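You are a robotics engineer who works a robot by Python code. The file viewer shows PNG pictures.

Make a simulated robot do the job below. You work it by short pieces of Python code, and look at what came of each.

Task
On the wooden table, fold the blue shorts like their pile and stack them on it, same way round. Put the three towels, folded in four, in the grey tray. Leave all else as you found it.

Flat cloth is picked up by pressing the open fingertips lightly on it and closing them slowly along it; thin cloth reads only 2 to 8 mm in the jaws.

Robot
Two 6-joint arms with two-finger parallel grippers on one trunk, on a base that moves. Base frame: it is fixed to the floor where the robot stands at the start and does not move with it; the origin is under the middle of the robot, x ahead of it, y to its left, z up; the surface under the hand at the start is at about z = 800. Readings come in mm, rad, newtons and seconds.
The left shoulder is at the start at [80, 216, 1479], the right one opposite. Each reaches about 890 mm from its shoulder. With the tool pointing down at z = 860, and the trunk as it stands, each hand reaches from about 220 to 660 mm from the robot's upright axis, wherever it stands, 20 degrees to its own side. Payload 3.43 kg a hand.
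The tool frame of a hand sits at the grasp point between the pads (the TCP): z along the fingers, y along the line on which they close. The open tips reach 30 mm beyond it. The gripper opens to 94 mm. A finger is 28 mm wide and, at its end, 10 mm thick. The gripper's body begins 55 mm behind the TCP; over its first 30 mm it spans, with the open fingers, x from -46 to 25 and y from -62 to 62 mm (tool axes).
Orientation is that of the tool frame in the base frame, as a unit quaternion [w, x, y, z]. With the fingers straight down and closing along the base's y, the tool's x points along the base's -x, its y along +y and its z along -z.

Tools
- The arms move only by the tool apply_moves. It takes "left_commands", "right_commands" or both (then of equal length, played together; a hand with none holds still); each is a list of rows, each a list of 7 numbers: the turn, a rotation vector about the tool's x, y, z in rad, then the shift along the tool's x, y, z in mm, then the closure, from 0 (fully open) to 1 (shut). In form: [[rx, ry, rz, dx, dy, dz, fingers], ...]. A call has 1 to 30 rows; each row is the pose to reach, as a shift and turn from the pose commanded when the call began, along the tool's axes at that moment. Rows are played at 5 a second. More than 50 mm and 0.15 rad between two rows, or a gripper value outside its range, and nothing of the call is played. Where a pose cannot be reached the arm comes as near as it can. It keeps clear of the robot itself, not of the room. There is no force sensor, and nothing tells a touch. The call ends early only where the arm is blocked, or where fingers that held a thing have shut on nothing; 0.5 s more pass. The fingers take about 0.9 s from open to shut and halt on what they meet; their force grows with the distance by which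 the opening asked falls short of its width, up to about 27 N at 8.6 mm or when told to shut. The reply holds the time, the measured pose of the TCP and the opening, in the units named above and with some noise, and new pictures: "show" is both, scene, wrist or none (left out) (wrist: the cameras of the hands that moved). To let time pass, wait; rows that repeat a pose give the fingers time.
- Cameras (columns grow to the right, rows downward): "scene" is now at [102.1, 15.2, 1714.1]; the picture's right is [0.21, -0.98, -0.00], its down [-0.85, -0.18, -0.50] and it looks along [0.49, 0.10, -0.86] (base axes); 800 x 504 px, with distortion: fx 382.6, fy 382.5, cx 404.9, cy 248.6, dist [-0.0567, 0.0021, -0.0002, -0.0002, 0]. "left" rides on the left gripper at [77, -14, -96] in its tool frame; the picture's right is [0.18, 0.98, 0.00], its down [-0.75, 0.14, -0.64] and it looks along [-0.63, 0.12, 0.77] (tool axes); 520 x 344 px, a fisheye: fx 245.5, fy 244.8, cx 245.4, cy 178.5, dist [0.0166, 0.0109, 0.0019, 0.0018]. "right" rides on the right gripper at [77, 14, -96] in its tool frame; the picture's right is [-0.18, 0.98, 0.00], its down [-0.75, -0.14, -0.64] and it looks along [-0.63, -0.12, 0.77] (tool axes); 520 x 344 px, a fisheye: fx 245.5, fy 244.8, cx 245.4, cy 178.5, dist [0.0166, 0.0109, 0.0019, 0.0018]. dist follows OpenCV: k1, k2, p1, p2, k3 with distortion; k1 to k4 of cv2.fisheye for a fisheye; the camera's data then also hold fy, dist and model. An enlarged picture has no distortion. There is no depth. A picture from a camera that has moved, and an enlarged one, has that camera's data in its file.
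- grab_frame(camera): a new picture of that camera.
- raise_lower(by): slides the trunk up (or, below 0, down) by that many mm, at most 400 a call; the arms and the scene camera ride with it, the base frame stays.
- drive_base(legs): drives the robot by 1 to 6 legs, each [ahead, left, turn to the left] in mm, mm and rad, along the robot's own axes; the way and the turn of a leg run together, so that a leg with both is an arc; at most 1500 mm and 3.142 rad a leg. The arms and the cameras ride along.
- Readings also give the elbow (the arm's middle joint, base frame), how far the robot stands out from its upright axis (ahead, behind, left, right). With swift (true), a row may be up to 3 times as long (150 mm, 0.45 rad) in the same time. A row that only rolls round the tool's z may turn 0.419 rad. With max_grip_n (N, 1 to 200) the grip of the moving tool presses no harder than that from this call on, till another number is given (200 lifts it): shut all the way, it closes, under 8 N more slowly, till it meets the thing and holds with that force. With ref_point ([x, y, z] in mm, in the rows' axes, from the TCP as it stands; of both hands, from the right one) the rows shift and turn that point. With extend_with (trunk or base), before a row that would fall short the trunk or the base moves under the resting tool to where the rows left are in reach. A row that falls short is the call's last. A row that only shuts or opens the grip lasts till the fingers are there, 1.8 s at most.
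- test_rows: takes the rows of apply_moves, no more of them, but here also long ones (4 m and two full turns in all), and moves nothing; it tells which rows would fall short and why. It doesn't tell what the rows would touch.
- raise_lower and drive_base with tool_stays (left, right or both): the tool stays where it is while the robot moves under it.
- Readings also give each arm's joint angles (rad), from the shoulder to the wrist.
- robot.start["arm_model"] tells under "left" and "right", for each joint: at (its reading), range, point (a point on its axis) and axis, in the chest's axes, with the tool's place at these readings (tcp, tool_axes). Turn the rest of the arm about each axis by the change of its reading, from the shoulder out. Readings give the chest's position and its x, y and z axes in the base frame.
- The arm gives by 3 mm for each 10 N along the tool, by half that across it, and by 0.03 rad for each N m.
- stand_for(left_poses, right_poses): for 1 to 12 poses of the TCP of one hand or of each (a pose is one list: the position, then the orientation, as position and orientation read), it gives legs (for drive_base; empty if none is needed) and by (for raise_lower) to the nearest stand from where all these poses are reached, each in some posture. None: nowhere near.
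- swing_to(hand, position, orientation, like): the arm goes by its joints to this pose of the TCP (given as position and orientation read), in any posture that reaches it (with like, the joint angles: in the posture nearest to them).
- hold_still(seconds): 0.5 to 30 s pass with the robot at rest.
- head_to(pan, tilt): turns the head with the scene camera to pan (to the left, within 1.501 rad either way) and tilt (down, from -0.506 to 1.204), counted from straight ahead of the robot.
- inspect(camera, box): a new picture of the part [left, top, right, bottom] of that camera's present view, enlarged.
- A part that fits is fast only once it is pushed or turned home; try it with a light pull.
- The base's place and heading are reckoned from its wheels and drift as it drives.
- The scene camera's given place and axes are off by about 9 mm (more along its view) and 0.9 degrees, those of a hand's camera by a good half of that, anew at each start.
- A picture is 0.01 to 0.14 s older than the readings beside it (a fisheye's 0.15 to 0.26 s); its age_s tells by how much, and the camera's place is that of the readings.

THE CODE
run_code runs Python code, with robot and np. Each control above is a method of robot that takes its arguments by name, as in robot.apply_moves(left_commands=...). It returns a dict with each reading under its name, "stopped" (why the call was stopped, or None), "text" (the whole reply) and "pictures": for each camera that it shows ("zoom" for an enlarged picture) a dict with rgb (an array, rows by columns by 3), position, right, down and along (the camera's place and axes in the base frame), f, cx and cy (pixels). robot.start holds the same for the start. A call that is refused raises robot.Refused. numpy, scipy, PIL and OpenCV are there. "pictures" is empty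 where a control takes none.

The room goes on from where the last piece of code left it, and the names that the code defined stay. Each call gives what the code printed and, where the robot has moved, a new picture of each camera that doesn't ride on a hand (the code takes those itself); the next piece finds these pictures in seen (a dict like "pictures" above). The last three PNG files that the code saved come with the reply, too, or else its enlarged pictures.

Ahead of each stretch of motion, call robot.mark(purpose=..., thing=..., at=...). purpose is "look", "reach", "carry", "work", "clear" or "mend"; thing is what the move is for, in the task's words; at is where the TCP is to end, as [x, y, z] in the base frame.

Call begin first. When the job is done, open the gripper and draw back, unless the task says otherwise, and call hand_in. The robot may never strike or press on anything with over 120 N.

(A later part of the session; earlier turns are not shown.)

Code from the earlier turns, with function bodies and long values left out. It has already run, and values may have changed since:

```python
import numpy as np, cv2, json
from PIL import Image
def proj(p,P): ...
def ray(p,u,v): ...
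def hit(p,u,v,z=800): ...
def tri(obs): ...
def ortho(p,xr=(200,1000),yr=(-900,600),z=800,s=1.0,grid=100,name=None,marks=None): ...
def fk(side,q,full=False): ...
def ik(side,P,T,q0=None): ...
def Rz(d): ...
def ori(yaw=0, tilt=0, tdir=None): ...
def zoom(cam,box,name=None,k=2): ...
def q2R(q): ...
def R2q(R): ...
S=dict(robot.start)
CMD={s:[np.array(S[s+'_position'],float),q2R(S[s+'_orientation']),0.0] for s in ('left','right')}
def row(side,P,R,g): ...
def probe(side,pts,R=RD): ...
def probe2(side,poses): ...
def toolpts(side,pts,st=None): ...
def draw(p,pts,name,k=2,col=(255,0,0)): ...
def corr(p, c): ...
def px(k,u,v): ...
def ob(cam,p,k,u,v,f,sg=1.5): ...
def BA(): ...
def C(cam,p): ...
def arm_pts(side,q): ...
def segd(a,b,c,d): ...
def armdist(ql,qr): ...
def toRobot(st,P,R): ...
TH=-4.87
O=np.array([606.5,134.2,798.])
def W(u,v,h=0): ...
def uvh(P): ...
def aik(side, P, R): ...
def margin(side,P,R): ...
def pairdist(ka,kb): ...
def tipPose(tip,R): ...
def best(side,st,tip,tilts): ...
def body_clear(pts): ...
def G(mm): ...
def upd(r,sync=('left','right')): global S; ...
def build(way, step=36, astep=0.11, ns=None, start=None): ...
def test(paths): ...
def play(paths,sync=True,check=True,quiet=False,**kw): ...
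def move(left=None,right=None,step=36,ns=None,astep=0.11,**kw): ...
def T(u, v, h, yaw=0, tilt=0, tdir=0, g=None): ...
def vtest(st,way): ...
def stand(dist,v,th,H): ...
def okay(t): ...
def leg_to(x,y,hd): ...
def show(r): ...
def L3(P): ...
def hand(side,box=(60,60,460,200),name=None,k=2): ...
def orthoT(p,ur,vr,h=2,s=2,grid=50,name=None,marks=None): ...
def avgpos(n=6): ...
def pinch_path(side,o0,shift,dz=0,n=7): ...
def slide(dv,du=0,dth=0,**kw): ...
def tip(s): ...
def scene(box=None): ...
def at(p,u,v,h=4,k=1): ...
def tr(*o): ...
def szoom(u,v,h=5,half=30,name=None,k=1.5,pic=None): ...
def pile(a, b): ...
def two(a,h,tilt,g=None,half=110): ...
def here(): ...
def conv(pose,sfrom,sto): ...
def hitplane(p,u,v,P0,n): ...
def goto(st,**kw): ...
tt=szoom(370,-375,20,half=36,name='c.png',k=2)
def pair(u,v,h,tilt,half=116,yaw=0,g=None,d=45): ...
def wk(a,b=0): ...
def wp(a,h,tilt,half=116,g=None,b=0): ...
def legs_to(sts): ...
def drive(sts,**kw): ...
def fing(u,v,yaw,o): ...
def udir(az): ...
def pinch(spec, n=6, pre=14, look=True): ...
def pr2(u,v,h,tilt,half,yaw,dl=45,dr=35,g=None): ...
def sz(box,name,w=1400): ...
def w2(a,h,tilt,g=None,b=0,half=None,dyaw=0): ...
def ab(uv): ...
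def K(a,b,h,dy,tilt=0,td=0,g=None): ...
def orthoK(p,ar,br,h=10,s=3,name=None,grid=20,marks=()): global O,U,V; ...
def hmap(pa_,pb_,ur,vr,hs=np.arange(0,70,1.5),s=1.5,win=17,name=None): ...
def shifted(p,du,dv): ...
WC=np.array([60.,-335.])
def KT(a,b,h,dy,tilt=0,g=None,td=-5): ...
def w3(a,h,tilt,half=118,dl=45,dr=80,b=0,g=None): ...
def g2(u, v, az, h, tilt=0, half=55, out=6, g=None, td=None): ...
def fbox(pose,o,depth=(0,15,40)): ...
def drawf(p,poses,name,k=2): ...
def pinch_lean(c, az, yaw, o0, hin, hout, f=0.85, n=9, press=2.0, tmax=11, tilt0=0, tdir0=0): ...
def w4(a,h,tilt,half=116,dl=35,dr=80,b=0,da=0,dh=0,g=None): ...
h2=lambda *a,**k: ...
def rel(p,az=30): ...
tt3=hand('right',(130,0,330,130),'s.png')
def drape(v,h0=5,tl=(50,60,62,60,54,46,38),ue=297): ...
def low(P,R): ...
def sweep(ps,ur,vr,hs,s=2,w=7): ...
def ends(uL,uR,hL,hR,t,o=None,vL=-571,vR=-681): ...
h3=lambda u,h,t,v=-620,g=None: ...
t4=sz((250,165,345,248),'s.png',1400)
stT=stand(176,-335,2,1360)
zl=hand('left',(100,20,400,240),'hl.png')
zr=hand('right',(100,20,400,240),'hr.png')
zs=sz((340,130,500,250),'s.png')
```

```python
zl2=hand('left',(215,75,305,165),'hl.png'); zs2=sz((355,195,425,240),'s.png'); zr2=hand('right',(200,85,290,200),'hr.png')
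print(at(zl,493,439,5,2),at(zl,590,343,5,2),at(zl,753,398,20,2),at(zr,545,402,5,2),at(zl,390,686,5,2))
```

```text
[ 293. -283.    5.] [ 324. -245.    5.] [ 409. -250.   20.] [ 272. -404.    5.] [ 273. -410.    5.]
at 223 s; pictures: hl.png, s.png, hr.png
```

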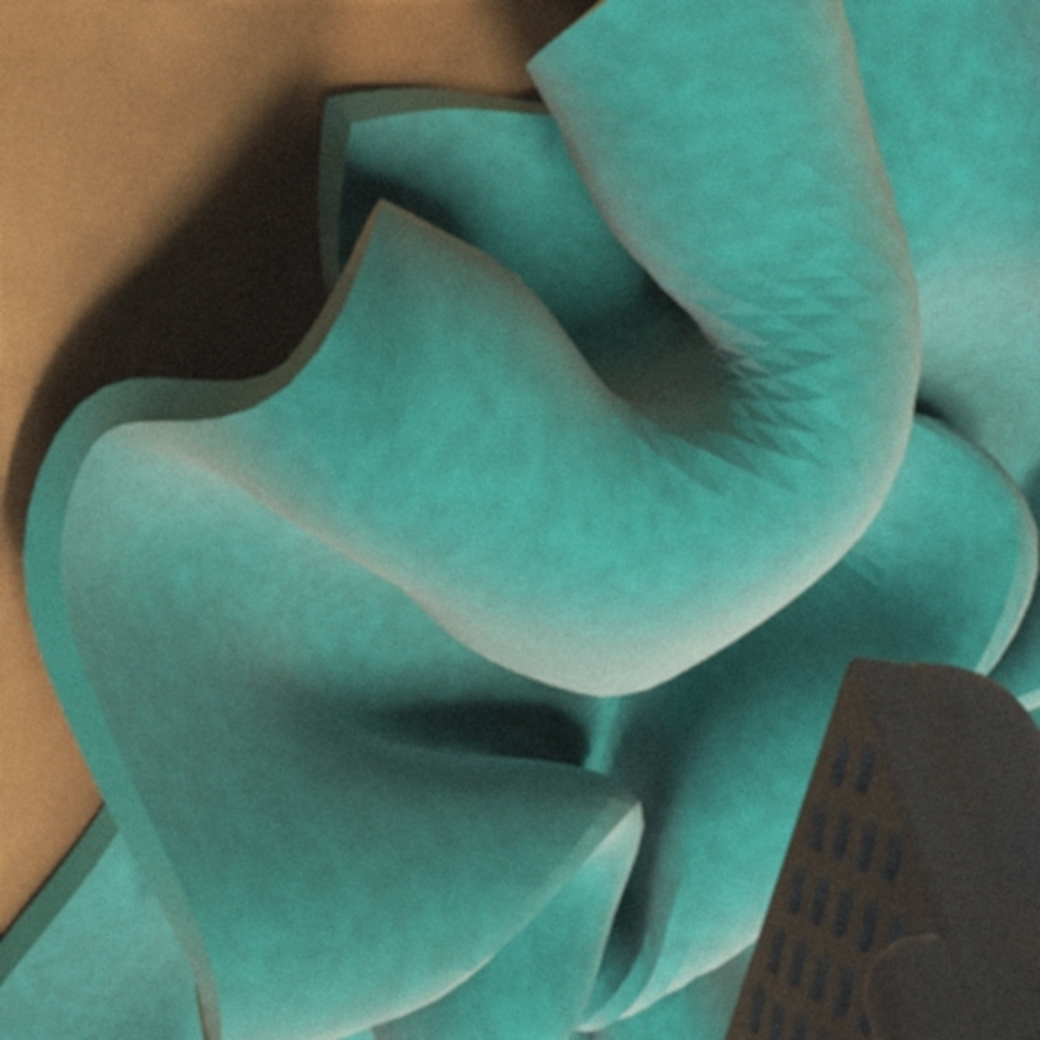

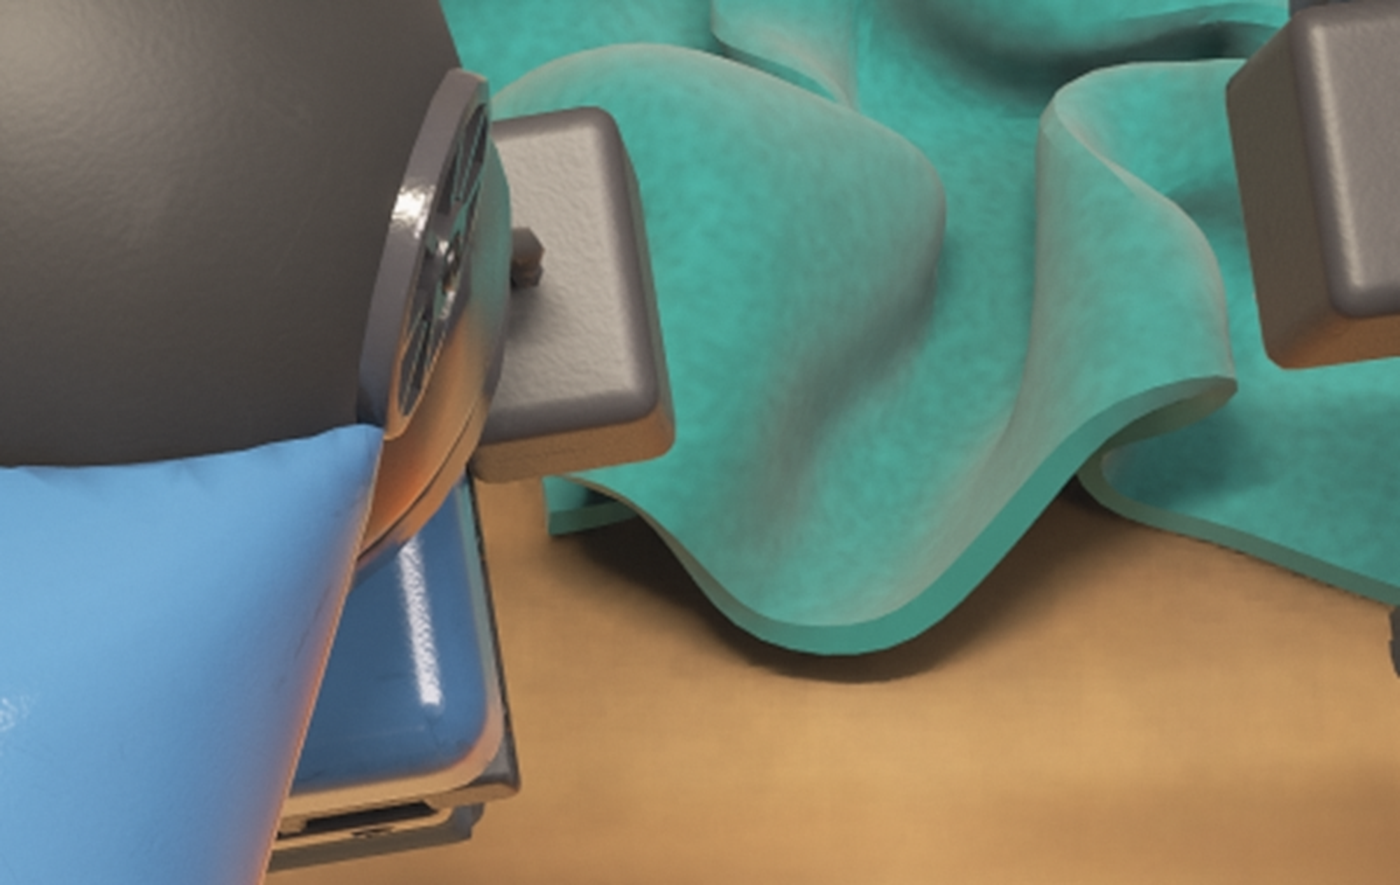

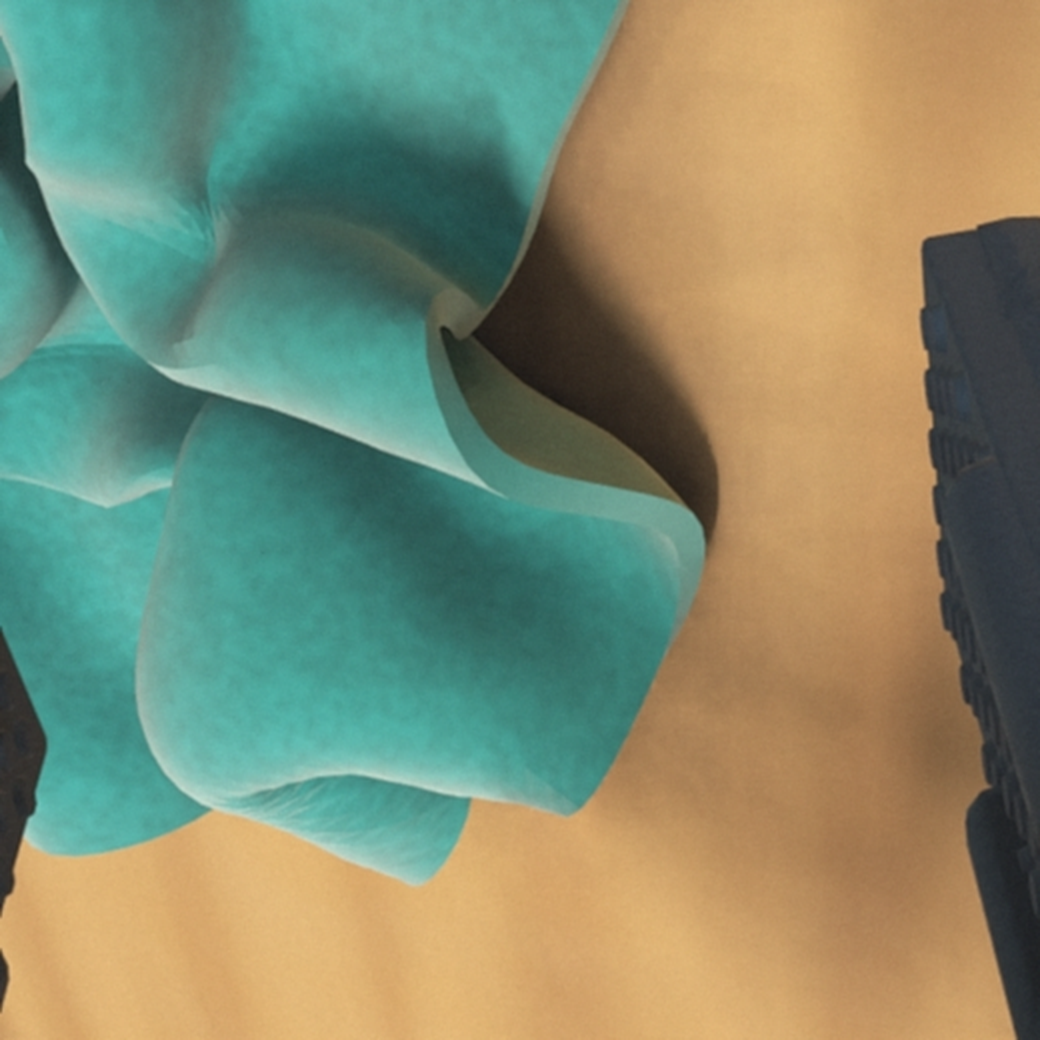

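```python
z0=scene((0,0,800,504)); p0=z0
k=1
zq=sz((440,140,660,275),'s.png')
print(at(zs,1003,200,70,1.75))
print(np.round(O,1),TH)
```

```text
[ 452. -520.   70.]
[606.5 134.2 798. ] -4.87
at 223 s; pictures: s.png
```

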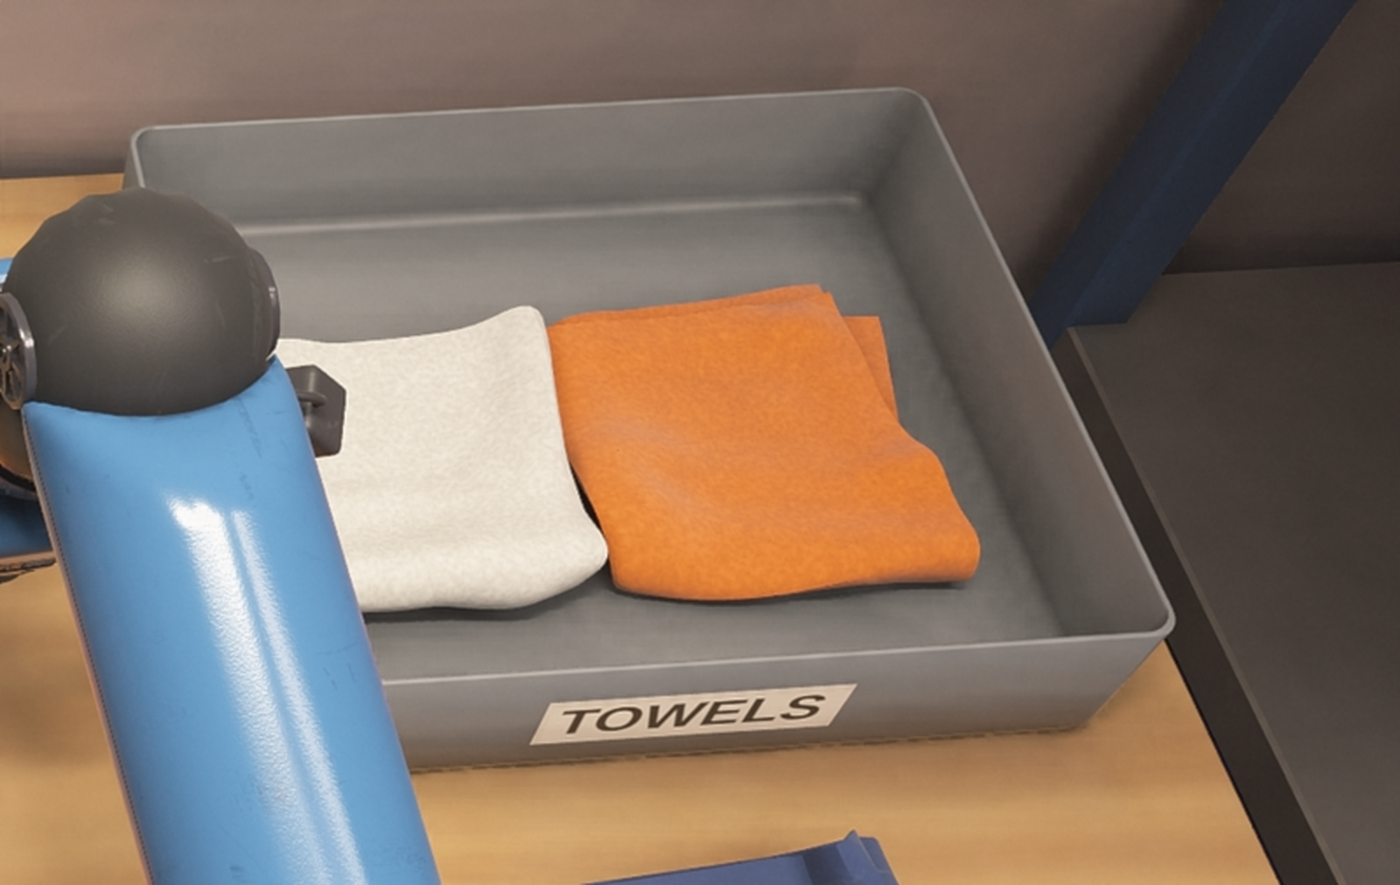

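```python
for q,h in [((135,130),70),((915,90),70),((1172,625),70),((880,318),8),((820,287),17),((978,575),12),((615,585),12),((530,307),30),((607,555),15),((365,610),12)]: print(q,at(zq,*q,h,1.75))
print(S['left_joint angles'],S["left joints allow a turn about the tool's z of"],S["right joints allow a turn about the tool's z of"])
def tst(L,Rr):
    kw={}
    if L: kw['left_commands']=[row('left',p[0],p[1],0) for p in L]
    if Rr: kw['right_commands']=[row('right',p[0],p[1],0) for p in Rr]
    return robot.test_rows(**kw)['text'][:230]
WC_old=WC
for WCn in [(120,-290),(150,-280),(100,-260)]:
    WC=WCn
    def w5(a,h,tilt,half=115,dl=-125,dr=125,td=-5): return KT(a,half,h,dl,tilt,None,td),KT(a,-half,h,dr,tilt,None,td)
    for dl in (-100,-125):
        A=[w5(-60,60,10,dl=dl),w5(-100,200,35,dl=dl),w5(-130,315,48,dl=dl),w5(-95,280,46,dl=dl),w5(-30,240,42,dl=dl),w5(40,190,36,dl=dl),w5(110,130,28,dl=dl),w5(40,100,22,dl=dl),w5(-50,15,12,dl=dl)]
        print(WCn,dl,tst([a[0] for a in A],[a[1] for a in A]))
WC=WC_old
```

```text
(135, 130) [ 456. -522.   70.]
(915, 90) [ 461. -871.   70.]
(1172, 625) [ 171. -877.   70.]
(880, 318) [ 383. -856.    8.]
(820, 287) [ 395. -828.   17.]
(978, 575) [ 238. -850.   12.]
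(615, 585) [ 242. -699.   12.]
(530, 307) [ 379. -690.   30.]
(607, 555) [ 255. -698.   15.]
(365, 610) [ 235. -593.   12.]
[-0.382, 0.346, 0.0, 1.606, -0.131, -1.442, -1.15] [1.745, -4.014] [4.363, -1.396]
(120, -290) -100 left hand would fall short: row 3 (row 3: joint 3 at its end (1 is at the shoulder); short by 50.0 mm and 0.087 rad; another posture of the arm reaches the last pose; with extend_with the robot looks for a place from which the row
(120, -290) -125 left hand would fall short: row 3 (row 3: joint 3 at its end (1 is at the shoulder); short by 50.0 mm and 0.105 rad; another posture of the arm reaches the last pose; with extend_with the robot looks for a place from which the row
(150, -280) -100 left hand would fall short: row 3 (row 3: joint 3 at its end (1 is at the shoulder); short by 16.0 mm and 0.035 rad; another posture of the arm reaches the last pose; with extend_with the robot looks for a place from which the row
(150, -280) -125 left hand would fall short: row 3 (row 3: joint 3 at its end (1 is at the shoulder); short by 16.0 mm and 0.035 rad; another posture of the arm reaches the last pose; with extend_with the robot looks for a place from which the row
(100, -260) -100 left hand would fall short: row 3, 4 (row 3: joint 3 at its end (1 is at the shoulder); short by 72.0 mm and 0.14 rad; another posture of the arm reaches the last pose; with extend_with the robot looks for a place from which the r
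(100, -260) -125 left hand would fall short: row 3, 4 (row 3: joint 3 at its end (1 is at the shoulder); short by 72.0 mm and 0.157 rad; another posture of the arm reaches the last pose; with extend_with the robot looks for a place from which the
at 223 s; pictures: scene
```

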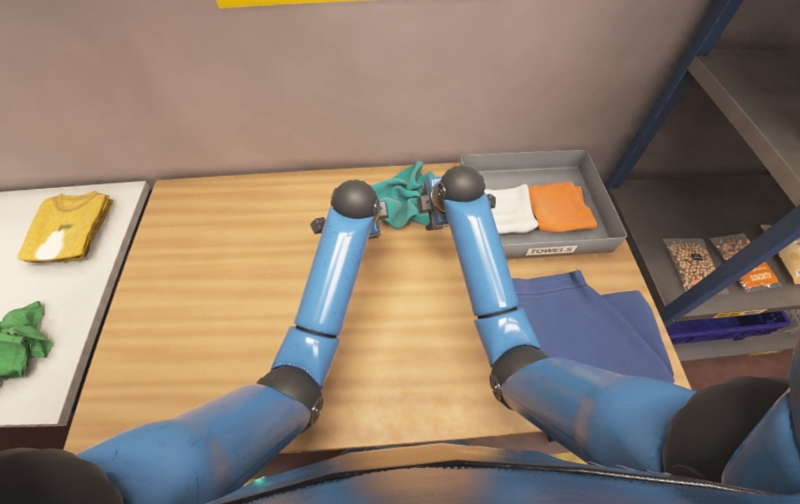

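```python
print('C2 scene',at(zs2,552,532,3,1.75),'left',at(zl2,326,95,3,2),tr((zs2,1.75,552,532),(zl2,2,326,95)))
print('C2 t4',at(t4,485,772,3,1.75),'tt',at(tt,483,772,3,1.75))
print('tray t4',at(t4,1325,143,70,1.75),'table edge',at(t4,1300,50,2,1.75))
print('S loop',at(zs2,1120,515,3,1.75),at(t4,800,728,3,1.75),at(tt,785,716,3,1.75))
print('C1',tr((zr,2,545,402),(zl,2,390,686)))
print('ridge tip',tr((zl2,2,381,200),(zr2,2,572,815)))
for q in [(545,402),(495,533),(330,282)]: print(at(zr,*q,5,2))
```

```text
C2 scene [ 294. -300.    3.] left [ 294. -283.    3.] (array([ 320.4, -298.8,  -33.1]), array([0.8, 0.8]))
C2 t4 [ 294. -304.    3.] tt [ 295. -309.    3.]
tray t4 [ 397. -526.   70.] table edge [ 497. -521.    2.]
S loop [ 293. -375.    3.] [ 294. -380.    3.] [ 294. -384.    3.]
C1 (array([ 270.4, -405.7,    9.2]), array([0., 0.]))
ridge tip (array([ 280.2, -279.2,   32.8]), array([1.2, 1.2]))
[ 272. -404.    5.]
[ 297. -345.    5.]
[ 355. -434.    5.]
at 223 s; pictures: none, as the robot has not moved
```

```python
r=robot.grab_frame(camera='left'); print(r['text'][:1500])
print(S['left_position'],S['robot x, y, heading'],S['head pan, tilt'],S['chest position'])
```

```text
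taken
[790.1, -156.3, 937.8] [173.3, -160.0, -0.05] [-0.101, 1.0] [174.8, -154.8, 1359.9]
at 223 s; pictures: none, as the robot has not moved
```

```python
print('rim in right cam',at(zr,10,55,70,2),at(zr,300,8,70,2))
print('tray foot in left cam',at(zl,590,745,2,2),at(zl,320,818,2,2))
zf=sz((340,170,500,260),None or 's.png')
drawf(zf,[((np.array(S['left_position']),q2R(S['left_orientation']),0),63.4),((np.array(S['right_position']),q2R(S['right_orientation']),0),64)],'s.png',1.75)
zl=hand('left',(100,20,400,240),'hl.png'); zr=hand('right',(100,20,400,240),'hr.png')
print(uvh(zl['position']),uvh(zl2['position']),uvh(zr['position']),uvh(zr2['position']),uvh(zf['position']),uvh(zs2['position']))
```

```text
rim in right cam [ 378. -497.   70.] [ 289. -499.   70.]
tray foot in left cam [ 455. -510.    2.] [ 249. -514.    2.]
[ 148.76889734 -196.47667218  210.67395638] [ 148.76889734 -196.47667218  210.67395638] [ 176.12187908 -500.19397114  204.6218061 ] [ 176.12187908 -500.19397114  204.6218061 ] [-301.925389   -325.88340636  801.25906072] [-301.925389   -325.88340636  801.25906072]
at 223 s; pictures: s.png, hl.png, hr.png
```

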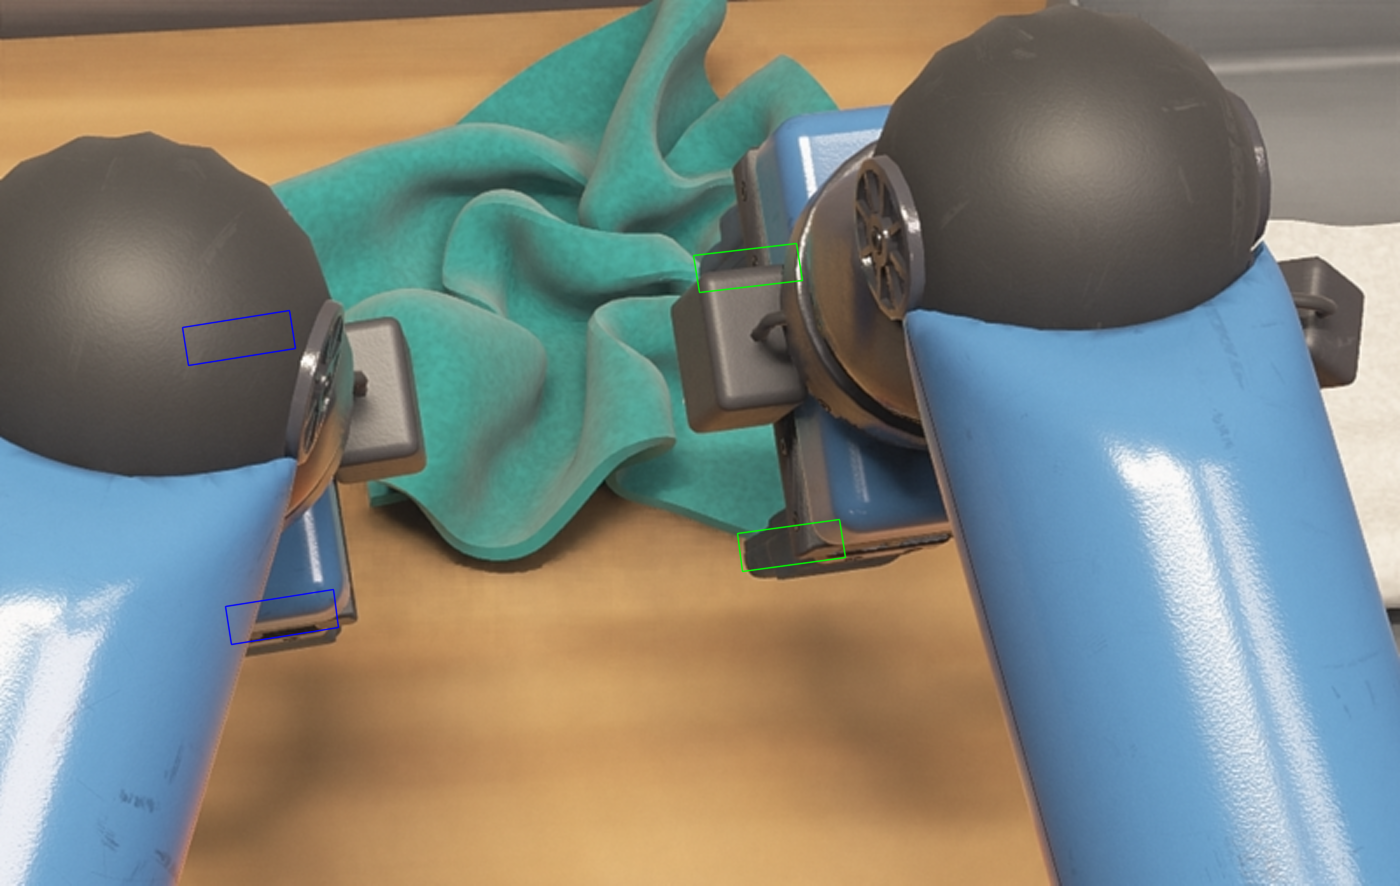

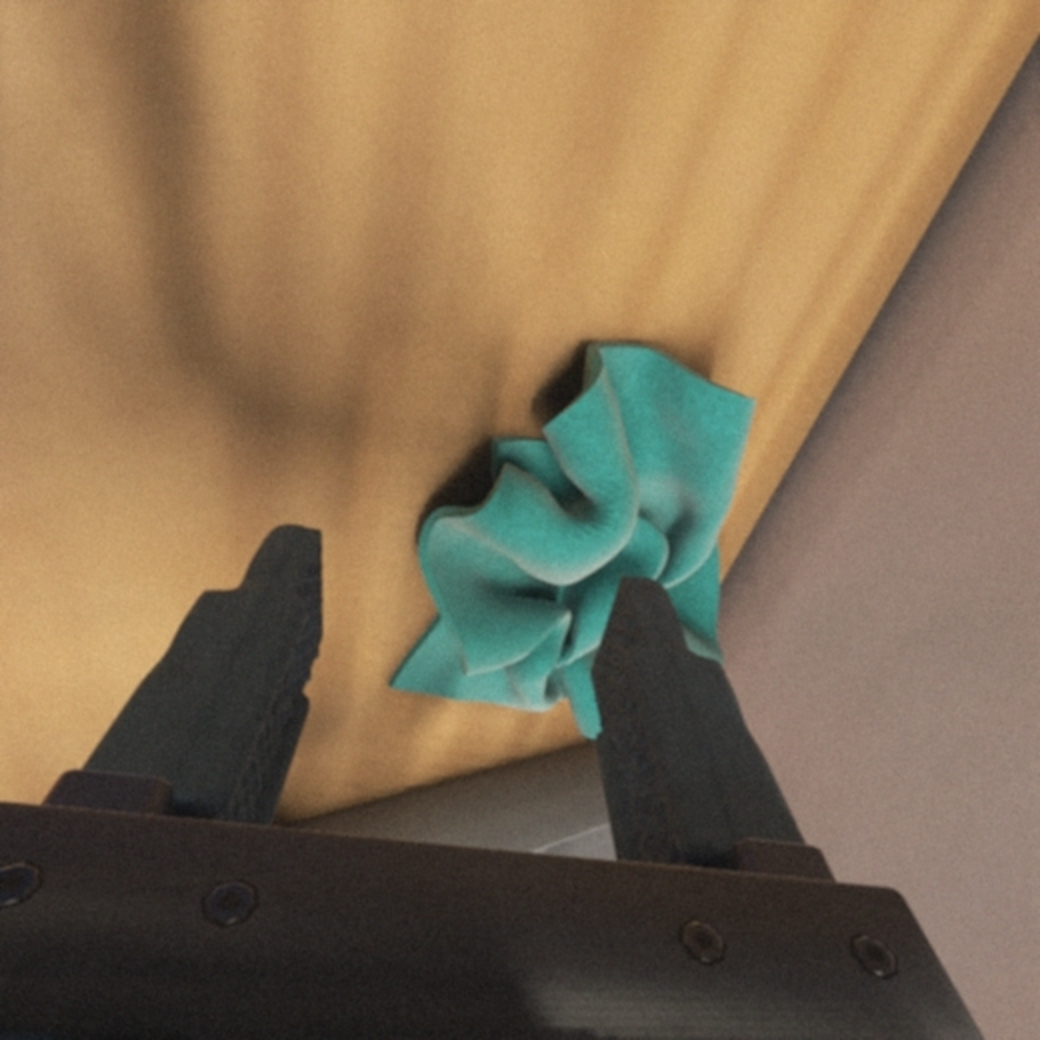

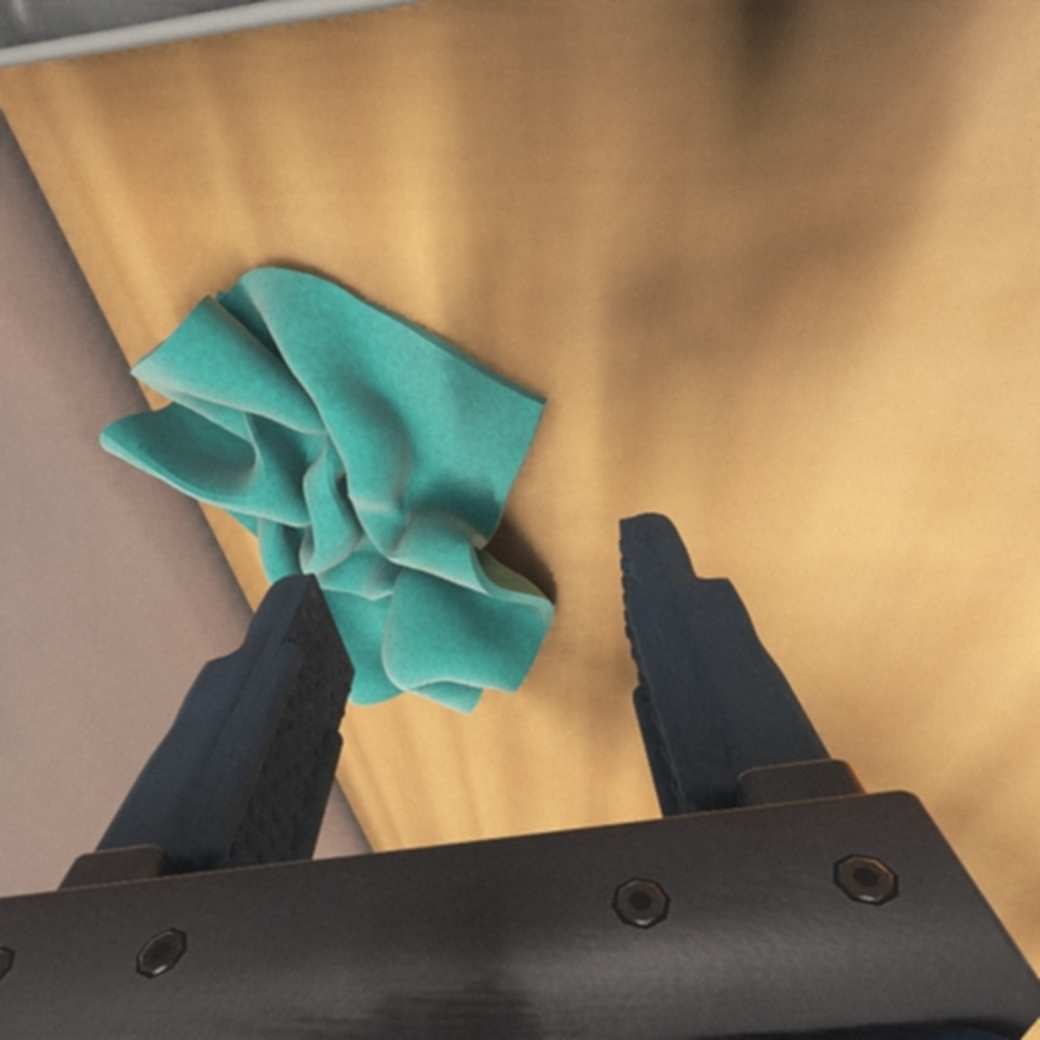

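```python
for WCn in [(165,-290),(180,-290),(165,-320),(150,-330)]:
    WC=WCn
    for dl,dr in ((-125,125),):
        A=[w5(-60,60,10,dl=dl),w5(-90,200,35,dl=dl),w5(-125,310,50,dl=dl),w5(-95,280,47,dl=dl),w5(-30,240,42,dl=dl),w5(40,190,36,dl=dl),w5(108,130,30,dl=dl),w5(40,100,22,dl=dl),w5(-50,15,8,dl=dl)]
        print(WCn,dl,tst([a[0] for a in A],[a[1] for a in A]))
        c=wk(5,0)
        B=A+[(KT(-40,60,70,-70,14),KT(40,-60,70,150,14)),g2(*c,65,42,6,td=10),g2(*c,65,6)]
        print('   ',tst([a[0] for a in B[-4:]],[a[1] for a in B[-4:]]))
WC=WC_old
```

```text
(165, -290) -125 every row is in reach
    every row is in reach
(180, -290) -125 every row is in reach
    right hand would fall short: row 4 (row 4: the arm is stretched; short by 8.0 mm and 0.017 rad; the last pose is in reach with the trunk moved by -150.0 mm; with extend_with the robot looks for a place from which the rows are in r
(165, -320) -125 right hand would fall short: row 3 (row 3: joint 3 at its end (1 is at the shoulder); short by 33.0 mm and 0.07 rad; another posture of the arm reaches the last pose; with extend_with the robot looks for a place from which the row
    every row is in reach
(150, -330) -125 left hand would fall short: row 3 (row 3: joint 3 at its end (1 is at the shoulder); short by 5.0 mm and 0.017 rad; another posture of the arm reaches the last pose; with extend_with the robot looks for a place from which the rows
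    every row is in reach
at 223 s; pictures: scene
```

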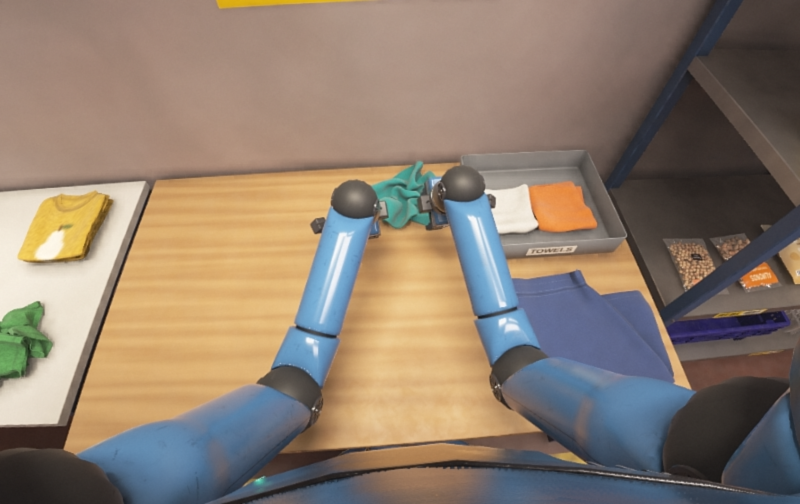

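```python
WC=(165,-290)
az=23.5; cn=np.array([270.,-428.]); dv=lambda a: np.array([np.cos(np.radians(a)),np.sin(np.radians(a))])
cc=cn+23*dv(az)
CMD['right'][2]=G(52)
robot.mark(purpose='reach',thing='teal towel',at=L3(T(*cc,2,az+90,4,az)[0]))
r=move(right=[T(cc[0]-12,cc[1]-3,62,az+85,14,15),T(cc[0]-1,cc[1]-1,24,az+90,6,az)],step=26,sync=False)
zr=hand('right',(150,70,350,230),None)
drawf(zr,[(T(*cc,3,az+90,4,az),52)],'hr.png')
zl=hand('left',(200,60,400,200),'hl.png')
```

```text
right rows 5 uvh [ 288.2 -425.3   52.5] err [ 0.7 -4.3 -1.3] ang 0.009 open 52.1 t 224.0
at 224 s; pictures: scene, hr.png, hl.png
```

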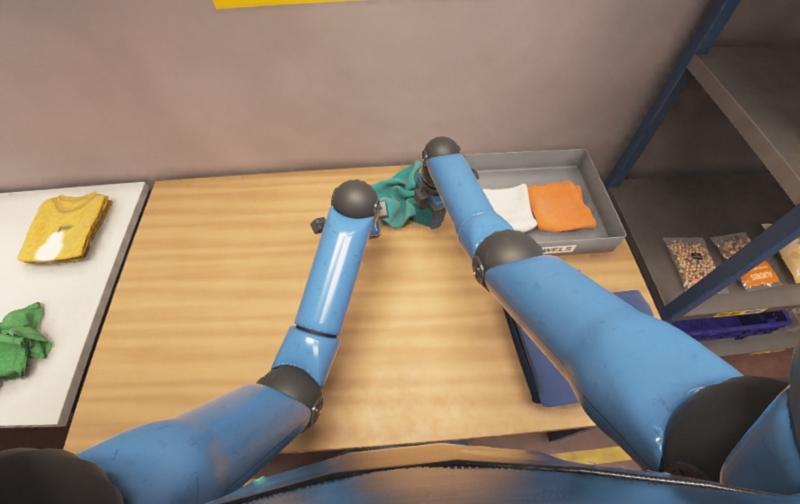

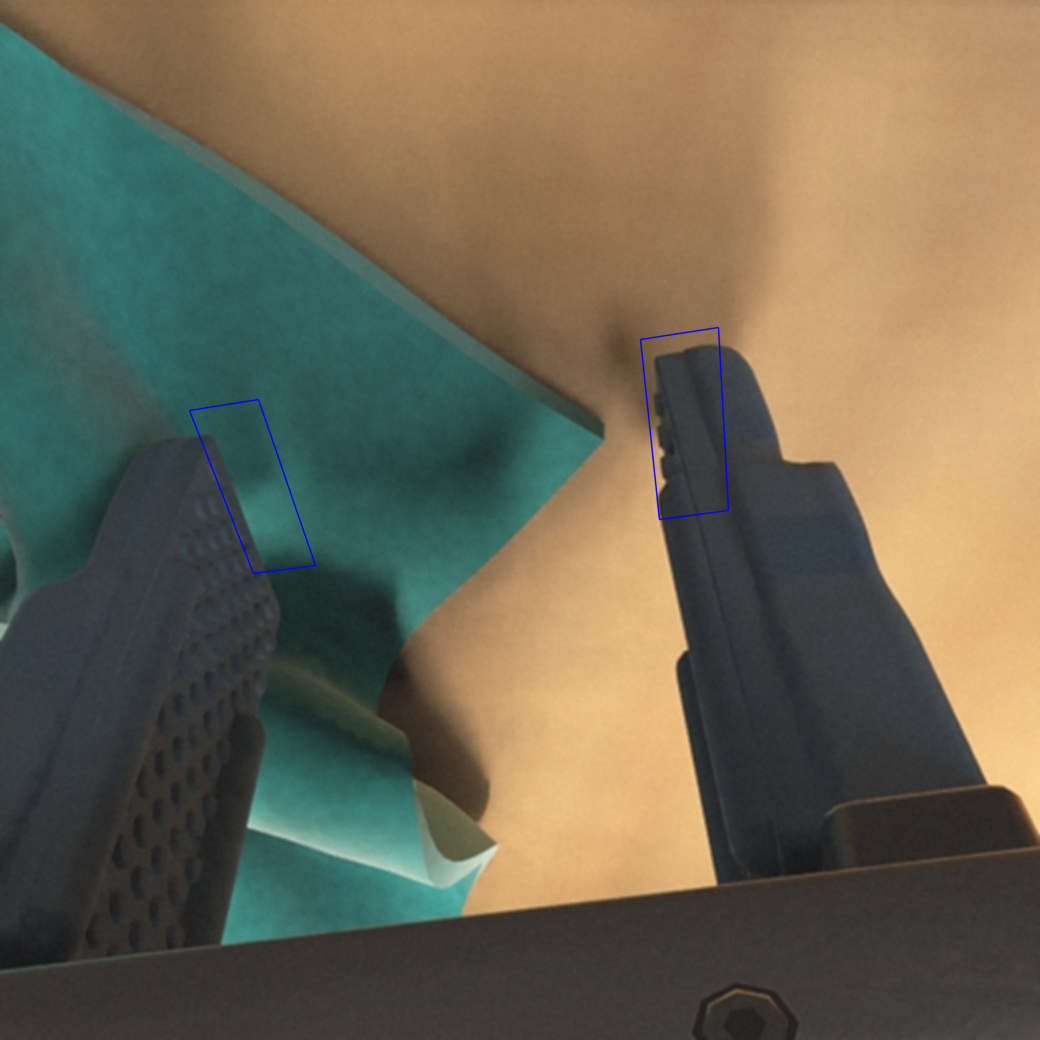

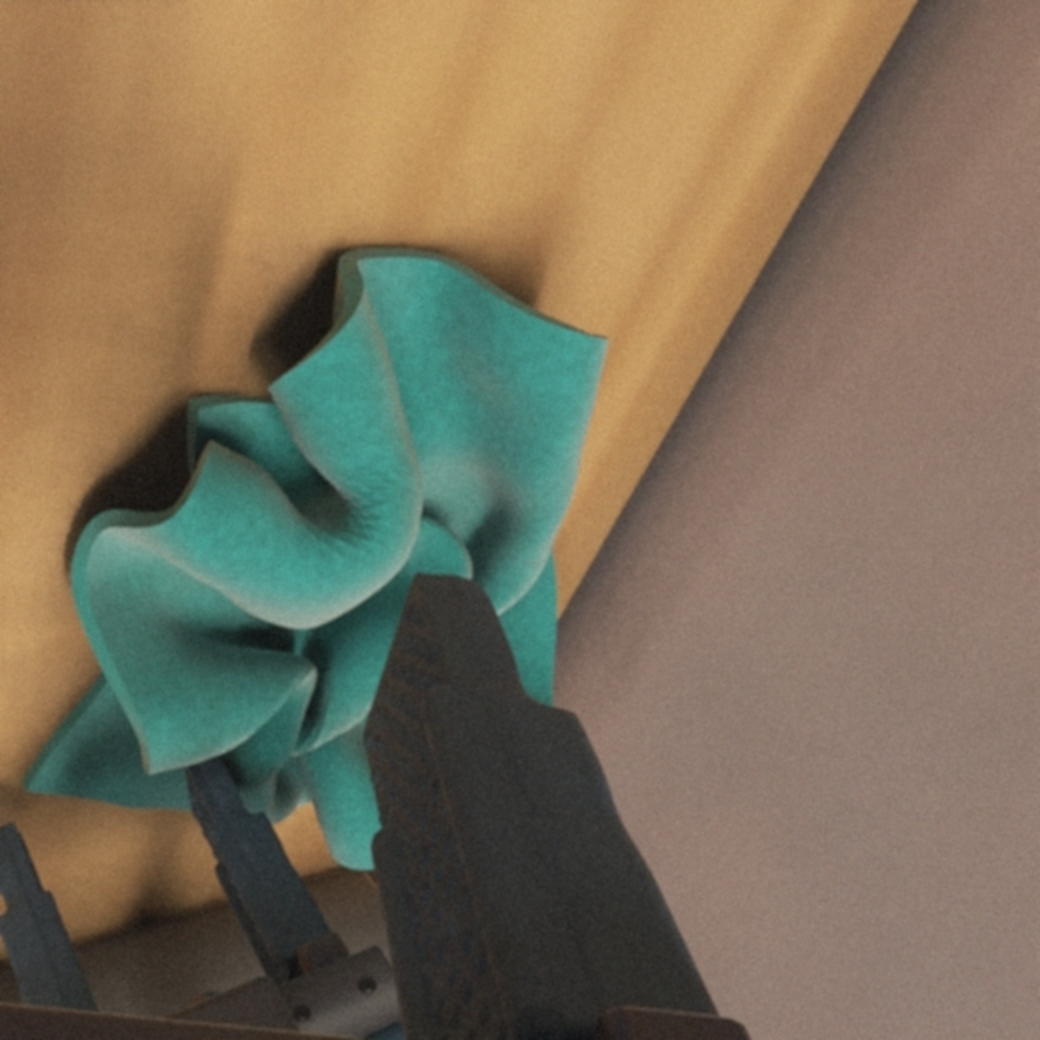

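```python
print(at(zr,604,432,4,2))
cc=cc+3.5*dv(az)
r=move(right=[T(*cc,1.2,az+90,4,az)],ns=[2],sync=False); print(tip('right'))
zr=hand('right',(150,70,350,230),'hr.png')
```

```text
[ 274. -429.    4.]
Traceback (most recent call last):
  File "code136", line 3, in <module>
    r=move(right=[T(*cc,1.2,az+90,4,az)],ns=[2],sync=False); print(tip('right'))
  File "code20", line 62, in move
    return play(build(way,step=step,ns=ns,astep=astep),**kw)
  File "code20", line 47, in play
    if not okay(t): raise Exception(t)
                    ^^^^^^^^^^^^^^^^^^
Exception: right hand would fall short: row 2 (row 2: the arm is stretched; short by 6.0 mm and 0.017 rad; the last pose is in reach with the trunk moved by -150.0 mm; with extend_with the robot looks for a place from which the rows are in reach)
at 224 s; pictures: scene
```

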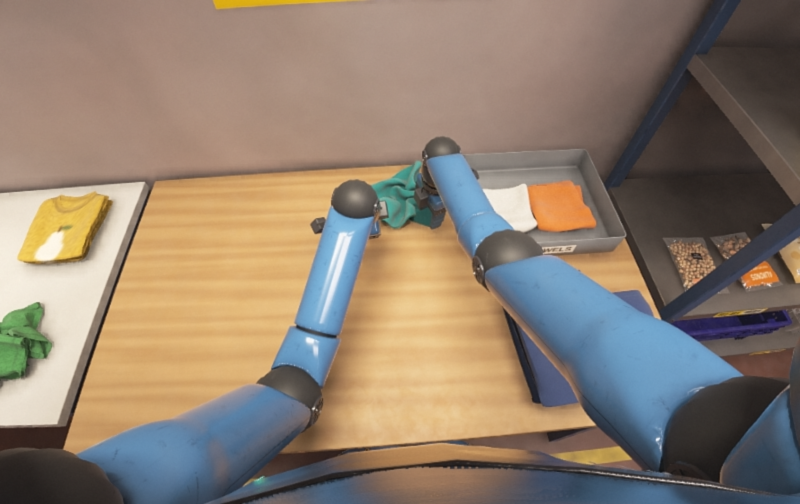

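```python
Lp=pinch_lean(cc,az,az+90,52,5.0,1.0,press=2.2,f=0.55)
for v0,th in [(-325,5),(-315,6),(-320,7)]:
    st=stand(177,v0,th,1360)
    print(v0,th,vtest(st,{'right':Lp[::2]})[:120])
    for WCn in [(160,-270),(165,-255),(175,-270)]:
        WC=WCn
        A=[w5(-60,60,10),w5(-90,200,35),w5(-125,310,52),w5(-95,280,47),w5(-30,240,42),w5(40,190,36),w5(108,130,30),w5(40,100,22),w5(-50,15,8),(KT(-40,60,70,-70,14),KT(40,-60,70,150,14)),g2(*wk(5,0),65,6)]
        print('   ',WCn,vtest(st,{'left':[a[0] for a in A],'right':[a[1] for a in A]})[:130])
```

```text
-325 5 every row is in reach
    (160, -270) every row is in reach
    (165, -255) every row is in reach
    (175, -270) every row is in reach
-315 6 every row is in reach
    (160, -270) right hand would fall short: row 3 (row 3: joint 3 at its end (1 is at the shoulder); short by 11.0 mm and 0.035 rad; another post
    (165, -255) every row is in reach
    (175, -270) every row is in reach
-320 7 every row is in reach
    (160, -270) right hand would fall short: row 3 (row 3: joint 3 at its end (1 is at the shoulder); short by 8.0 mm and 0.017 rad; another postu
    (165, -255) every row is in reach
    (175, -270) every row is in reach
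at 224 s; pictures: scene
```

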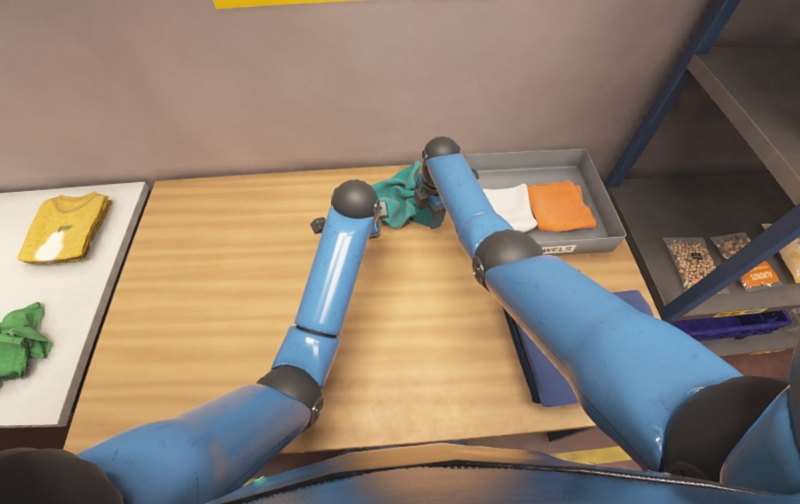

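```python
WC=(170,-265)
r=drive([stand(177,-315,6,1360)],tool_stays='right'); print(tip('right'))
CMD['right'][2]=G(52)
r=move(right=[T(*cc,1.2,az+90,4,az)],ns=[3],sync=False); print(tip('right'))
zr=hand('right',(150,70,350,230),'hr.png')
```

```text
None base [-405. -317.] 6.0 H 1359.9 t 225.3
[ 290.20146934 -427.58848648   22.86670619]
right rows 3 uvh [ 292.3 -418.2   34.2] err [-0.1  0.1  3.1] ang 0.007 open 52.1 t 226.4
[ 294.33149589 -417.40664626    4.28220822]
at 226 s; pictures: scene, hr.png
```

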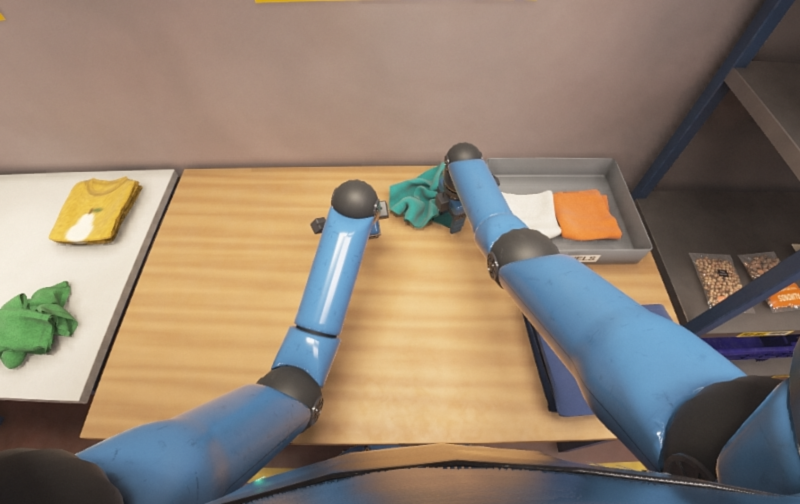

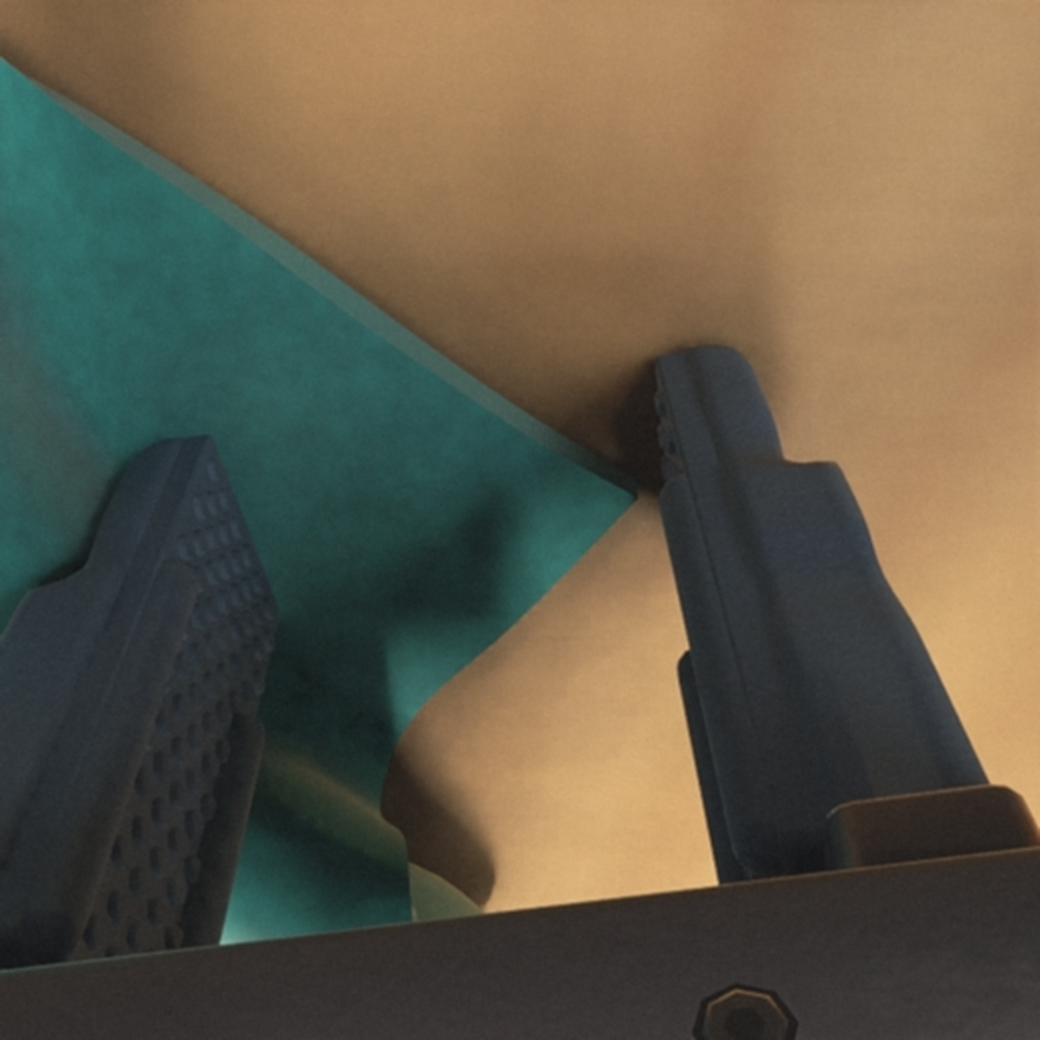

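```python
Lp=pinch_lean(cc,az,az+90,52,4.9,2.2,press=2.5,f=0.8,n=8)
r=play({'right':Lp},sync=False); print(tip('right'))
zr=hand('right',(150,70,350,230),'hr.png')
```

```text
right rows 10 uvh [ 303.7 -412.    33.8] err [-0.1  1.3  3.2] ang 0.003 open 4.6 t 229.0
[ 308.15987416 -410.08064419    4.19993595]
at 229 s; pictures: scene, hr.png
```

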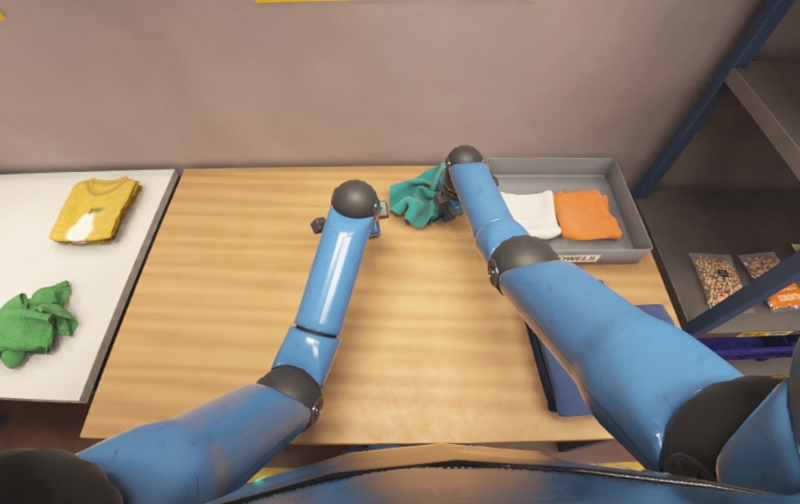

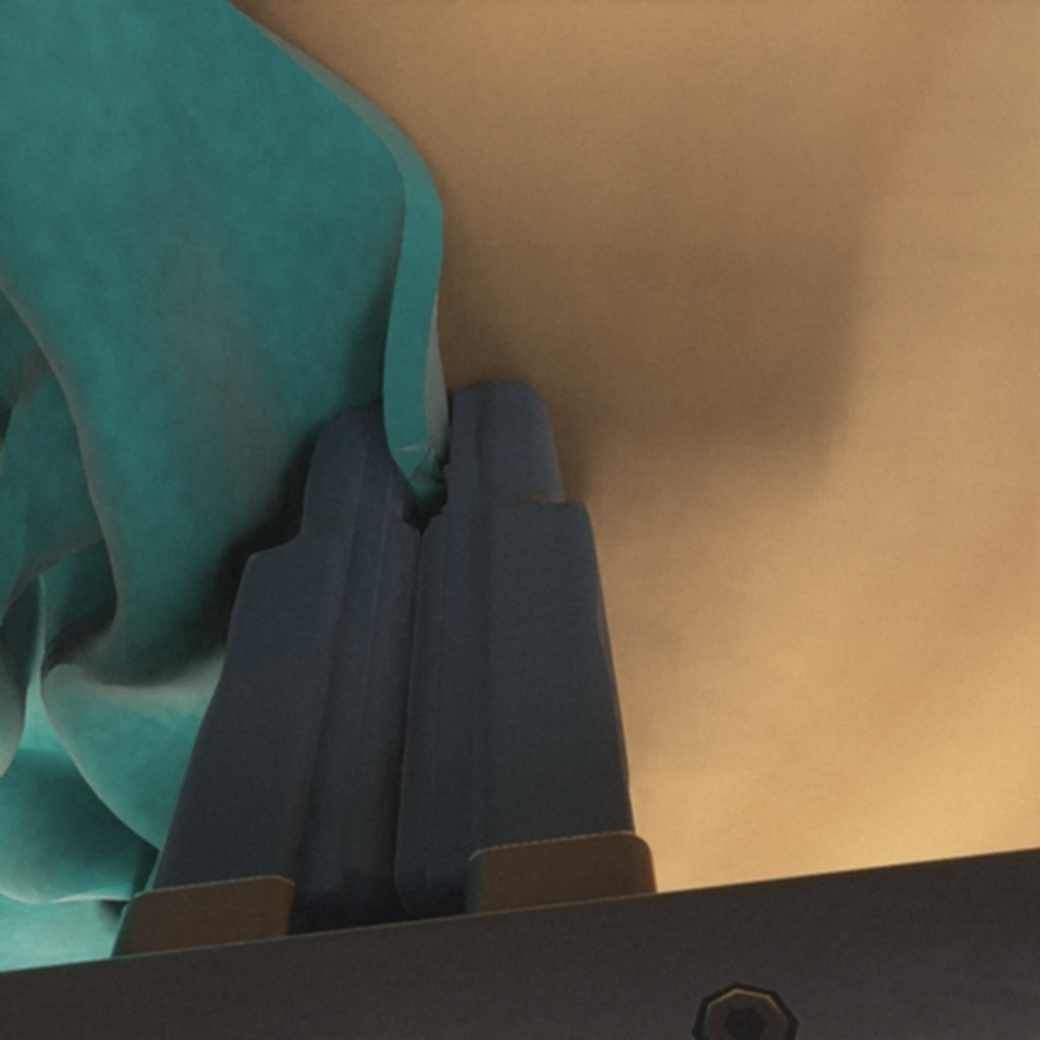

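```python
A=[T(290,-418,35,113,12,15),T(180,-452,55,116,12,10),T(10,-462,55,118,14,10)]
robot.mark(purpose='work',thing='teal towel',at=L3(A[-1][0]))
r=move(right=A,step=30)
zs=sz((350,160,530,330),'s.png'); zl=hand('left',(100,20,400,240),'hl.png'); zr=hand('right',(60,0,460,260),'hr.png')
```

```text
right rows 12 uvh [   2.9 -462.2   84.4] err [0.1 1.  0.3] ang 0.003 open 4.4 t 231.8
at 232 s; pictures: scene, s.png, hl.png, hr.png
```

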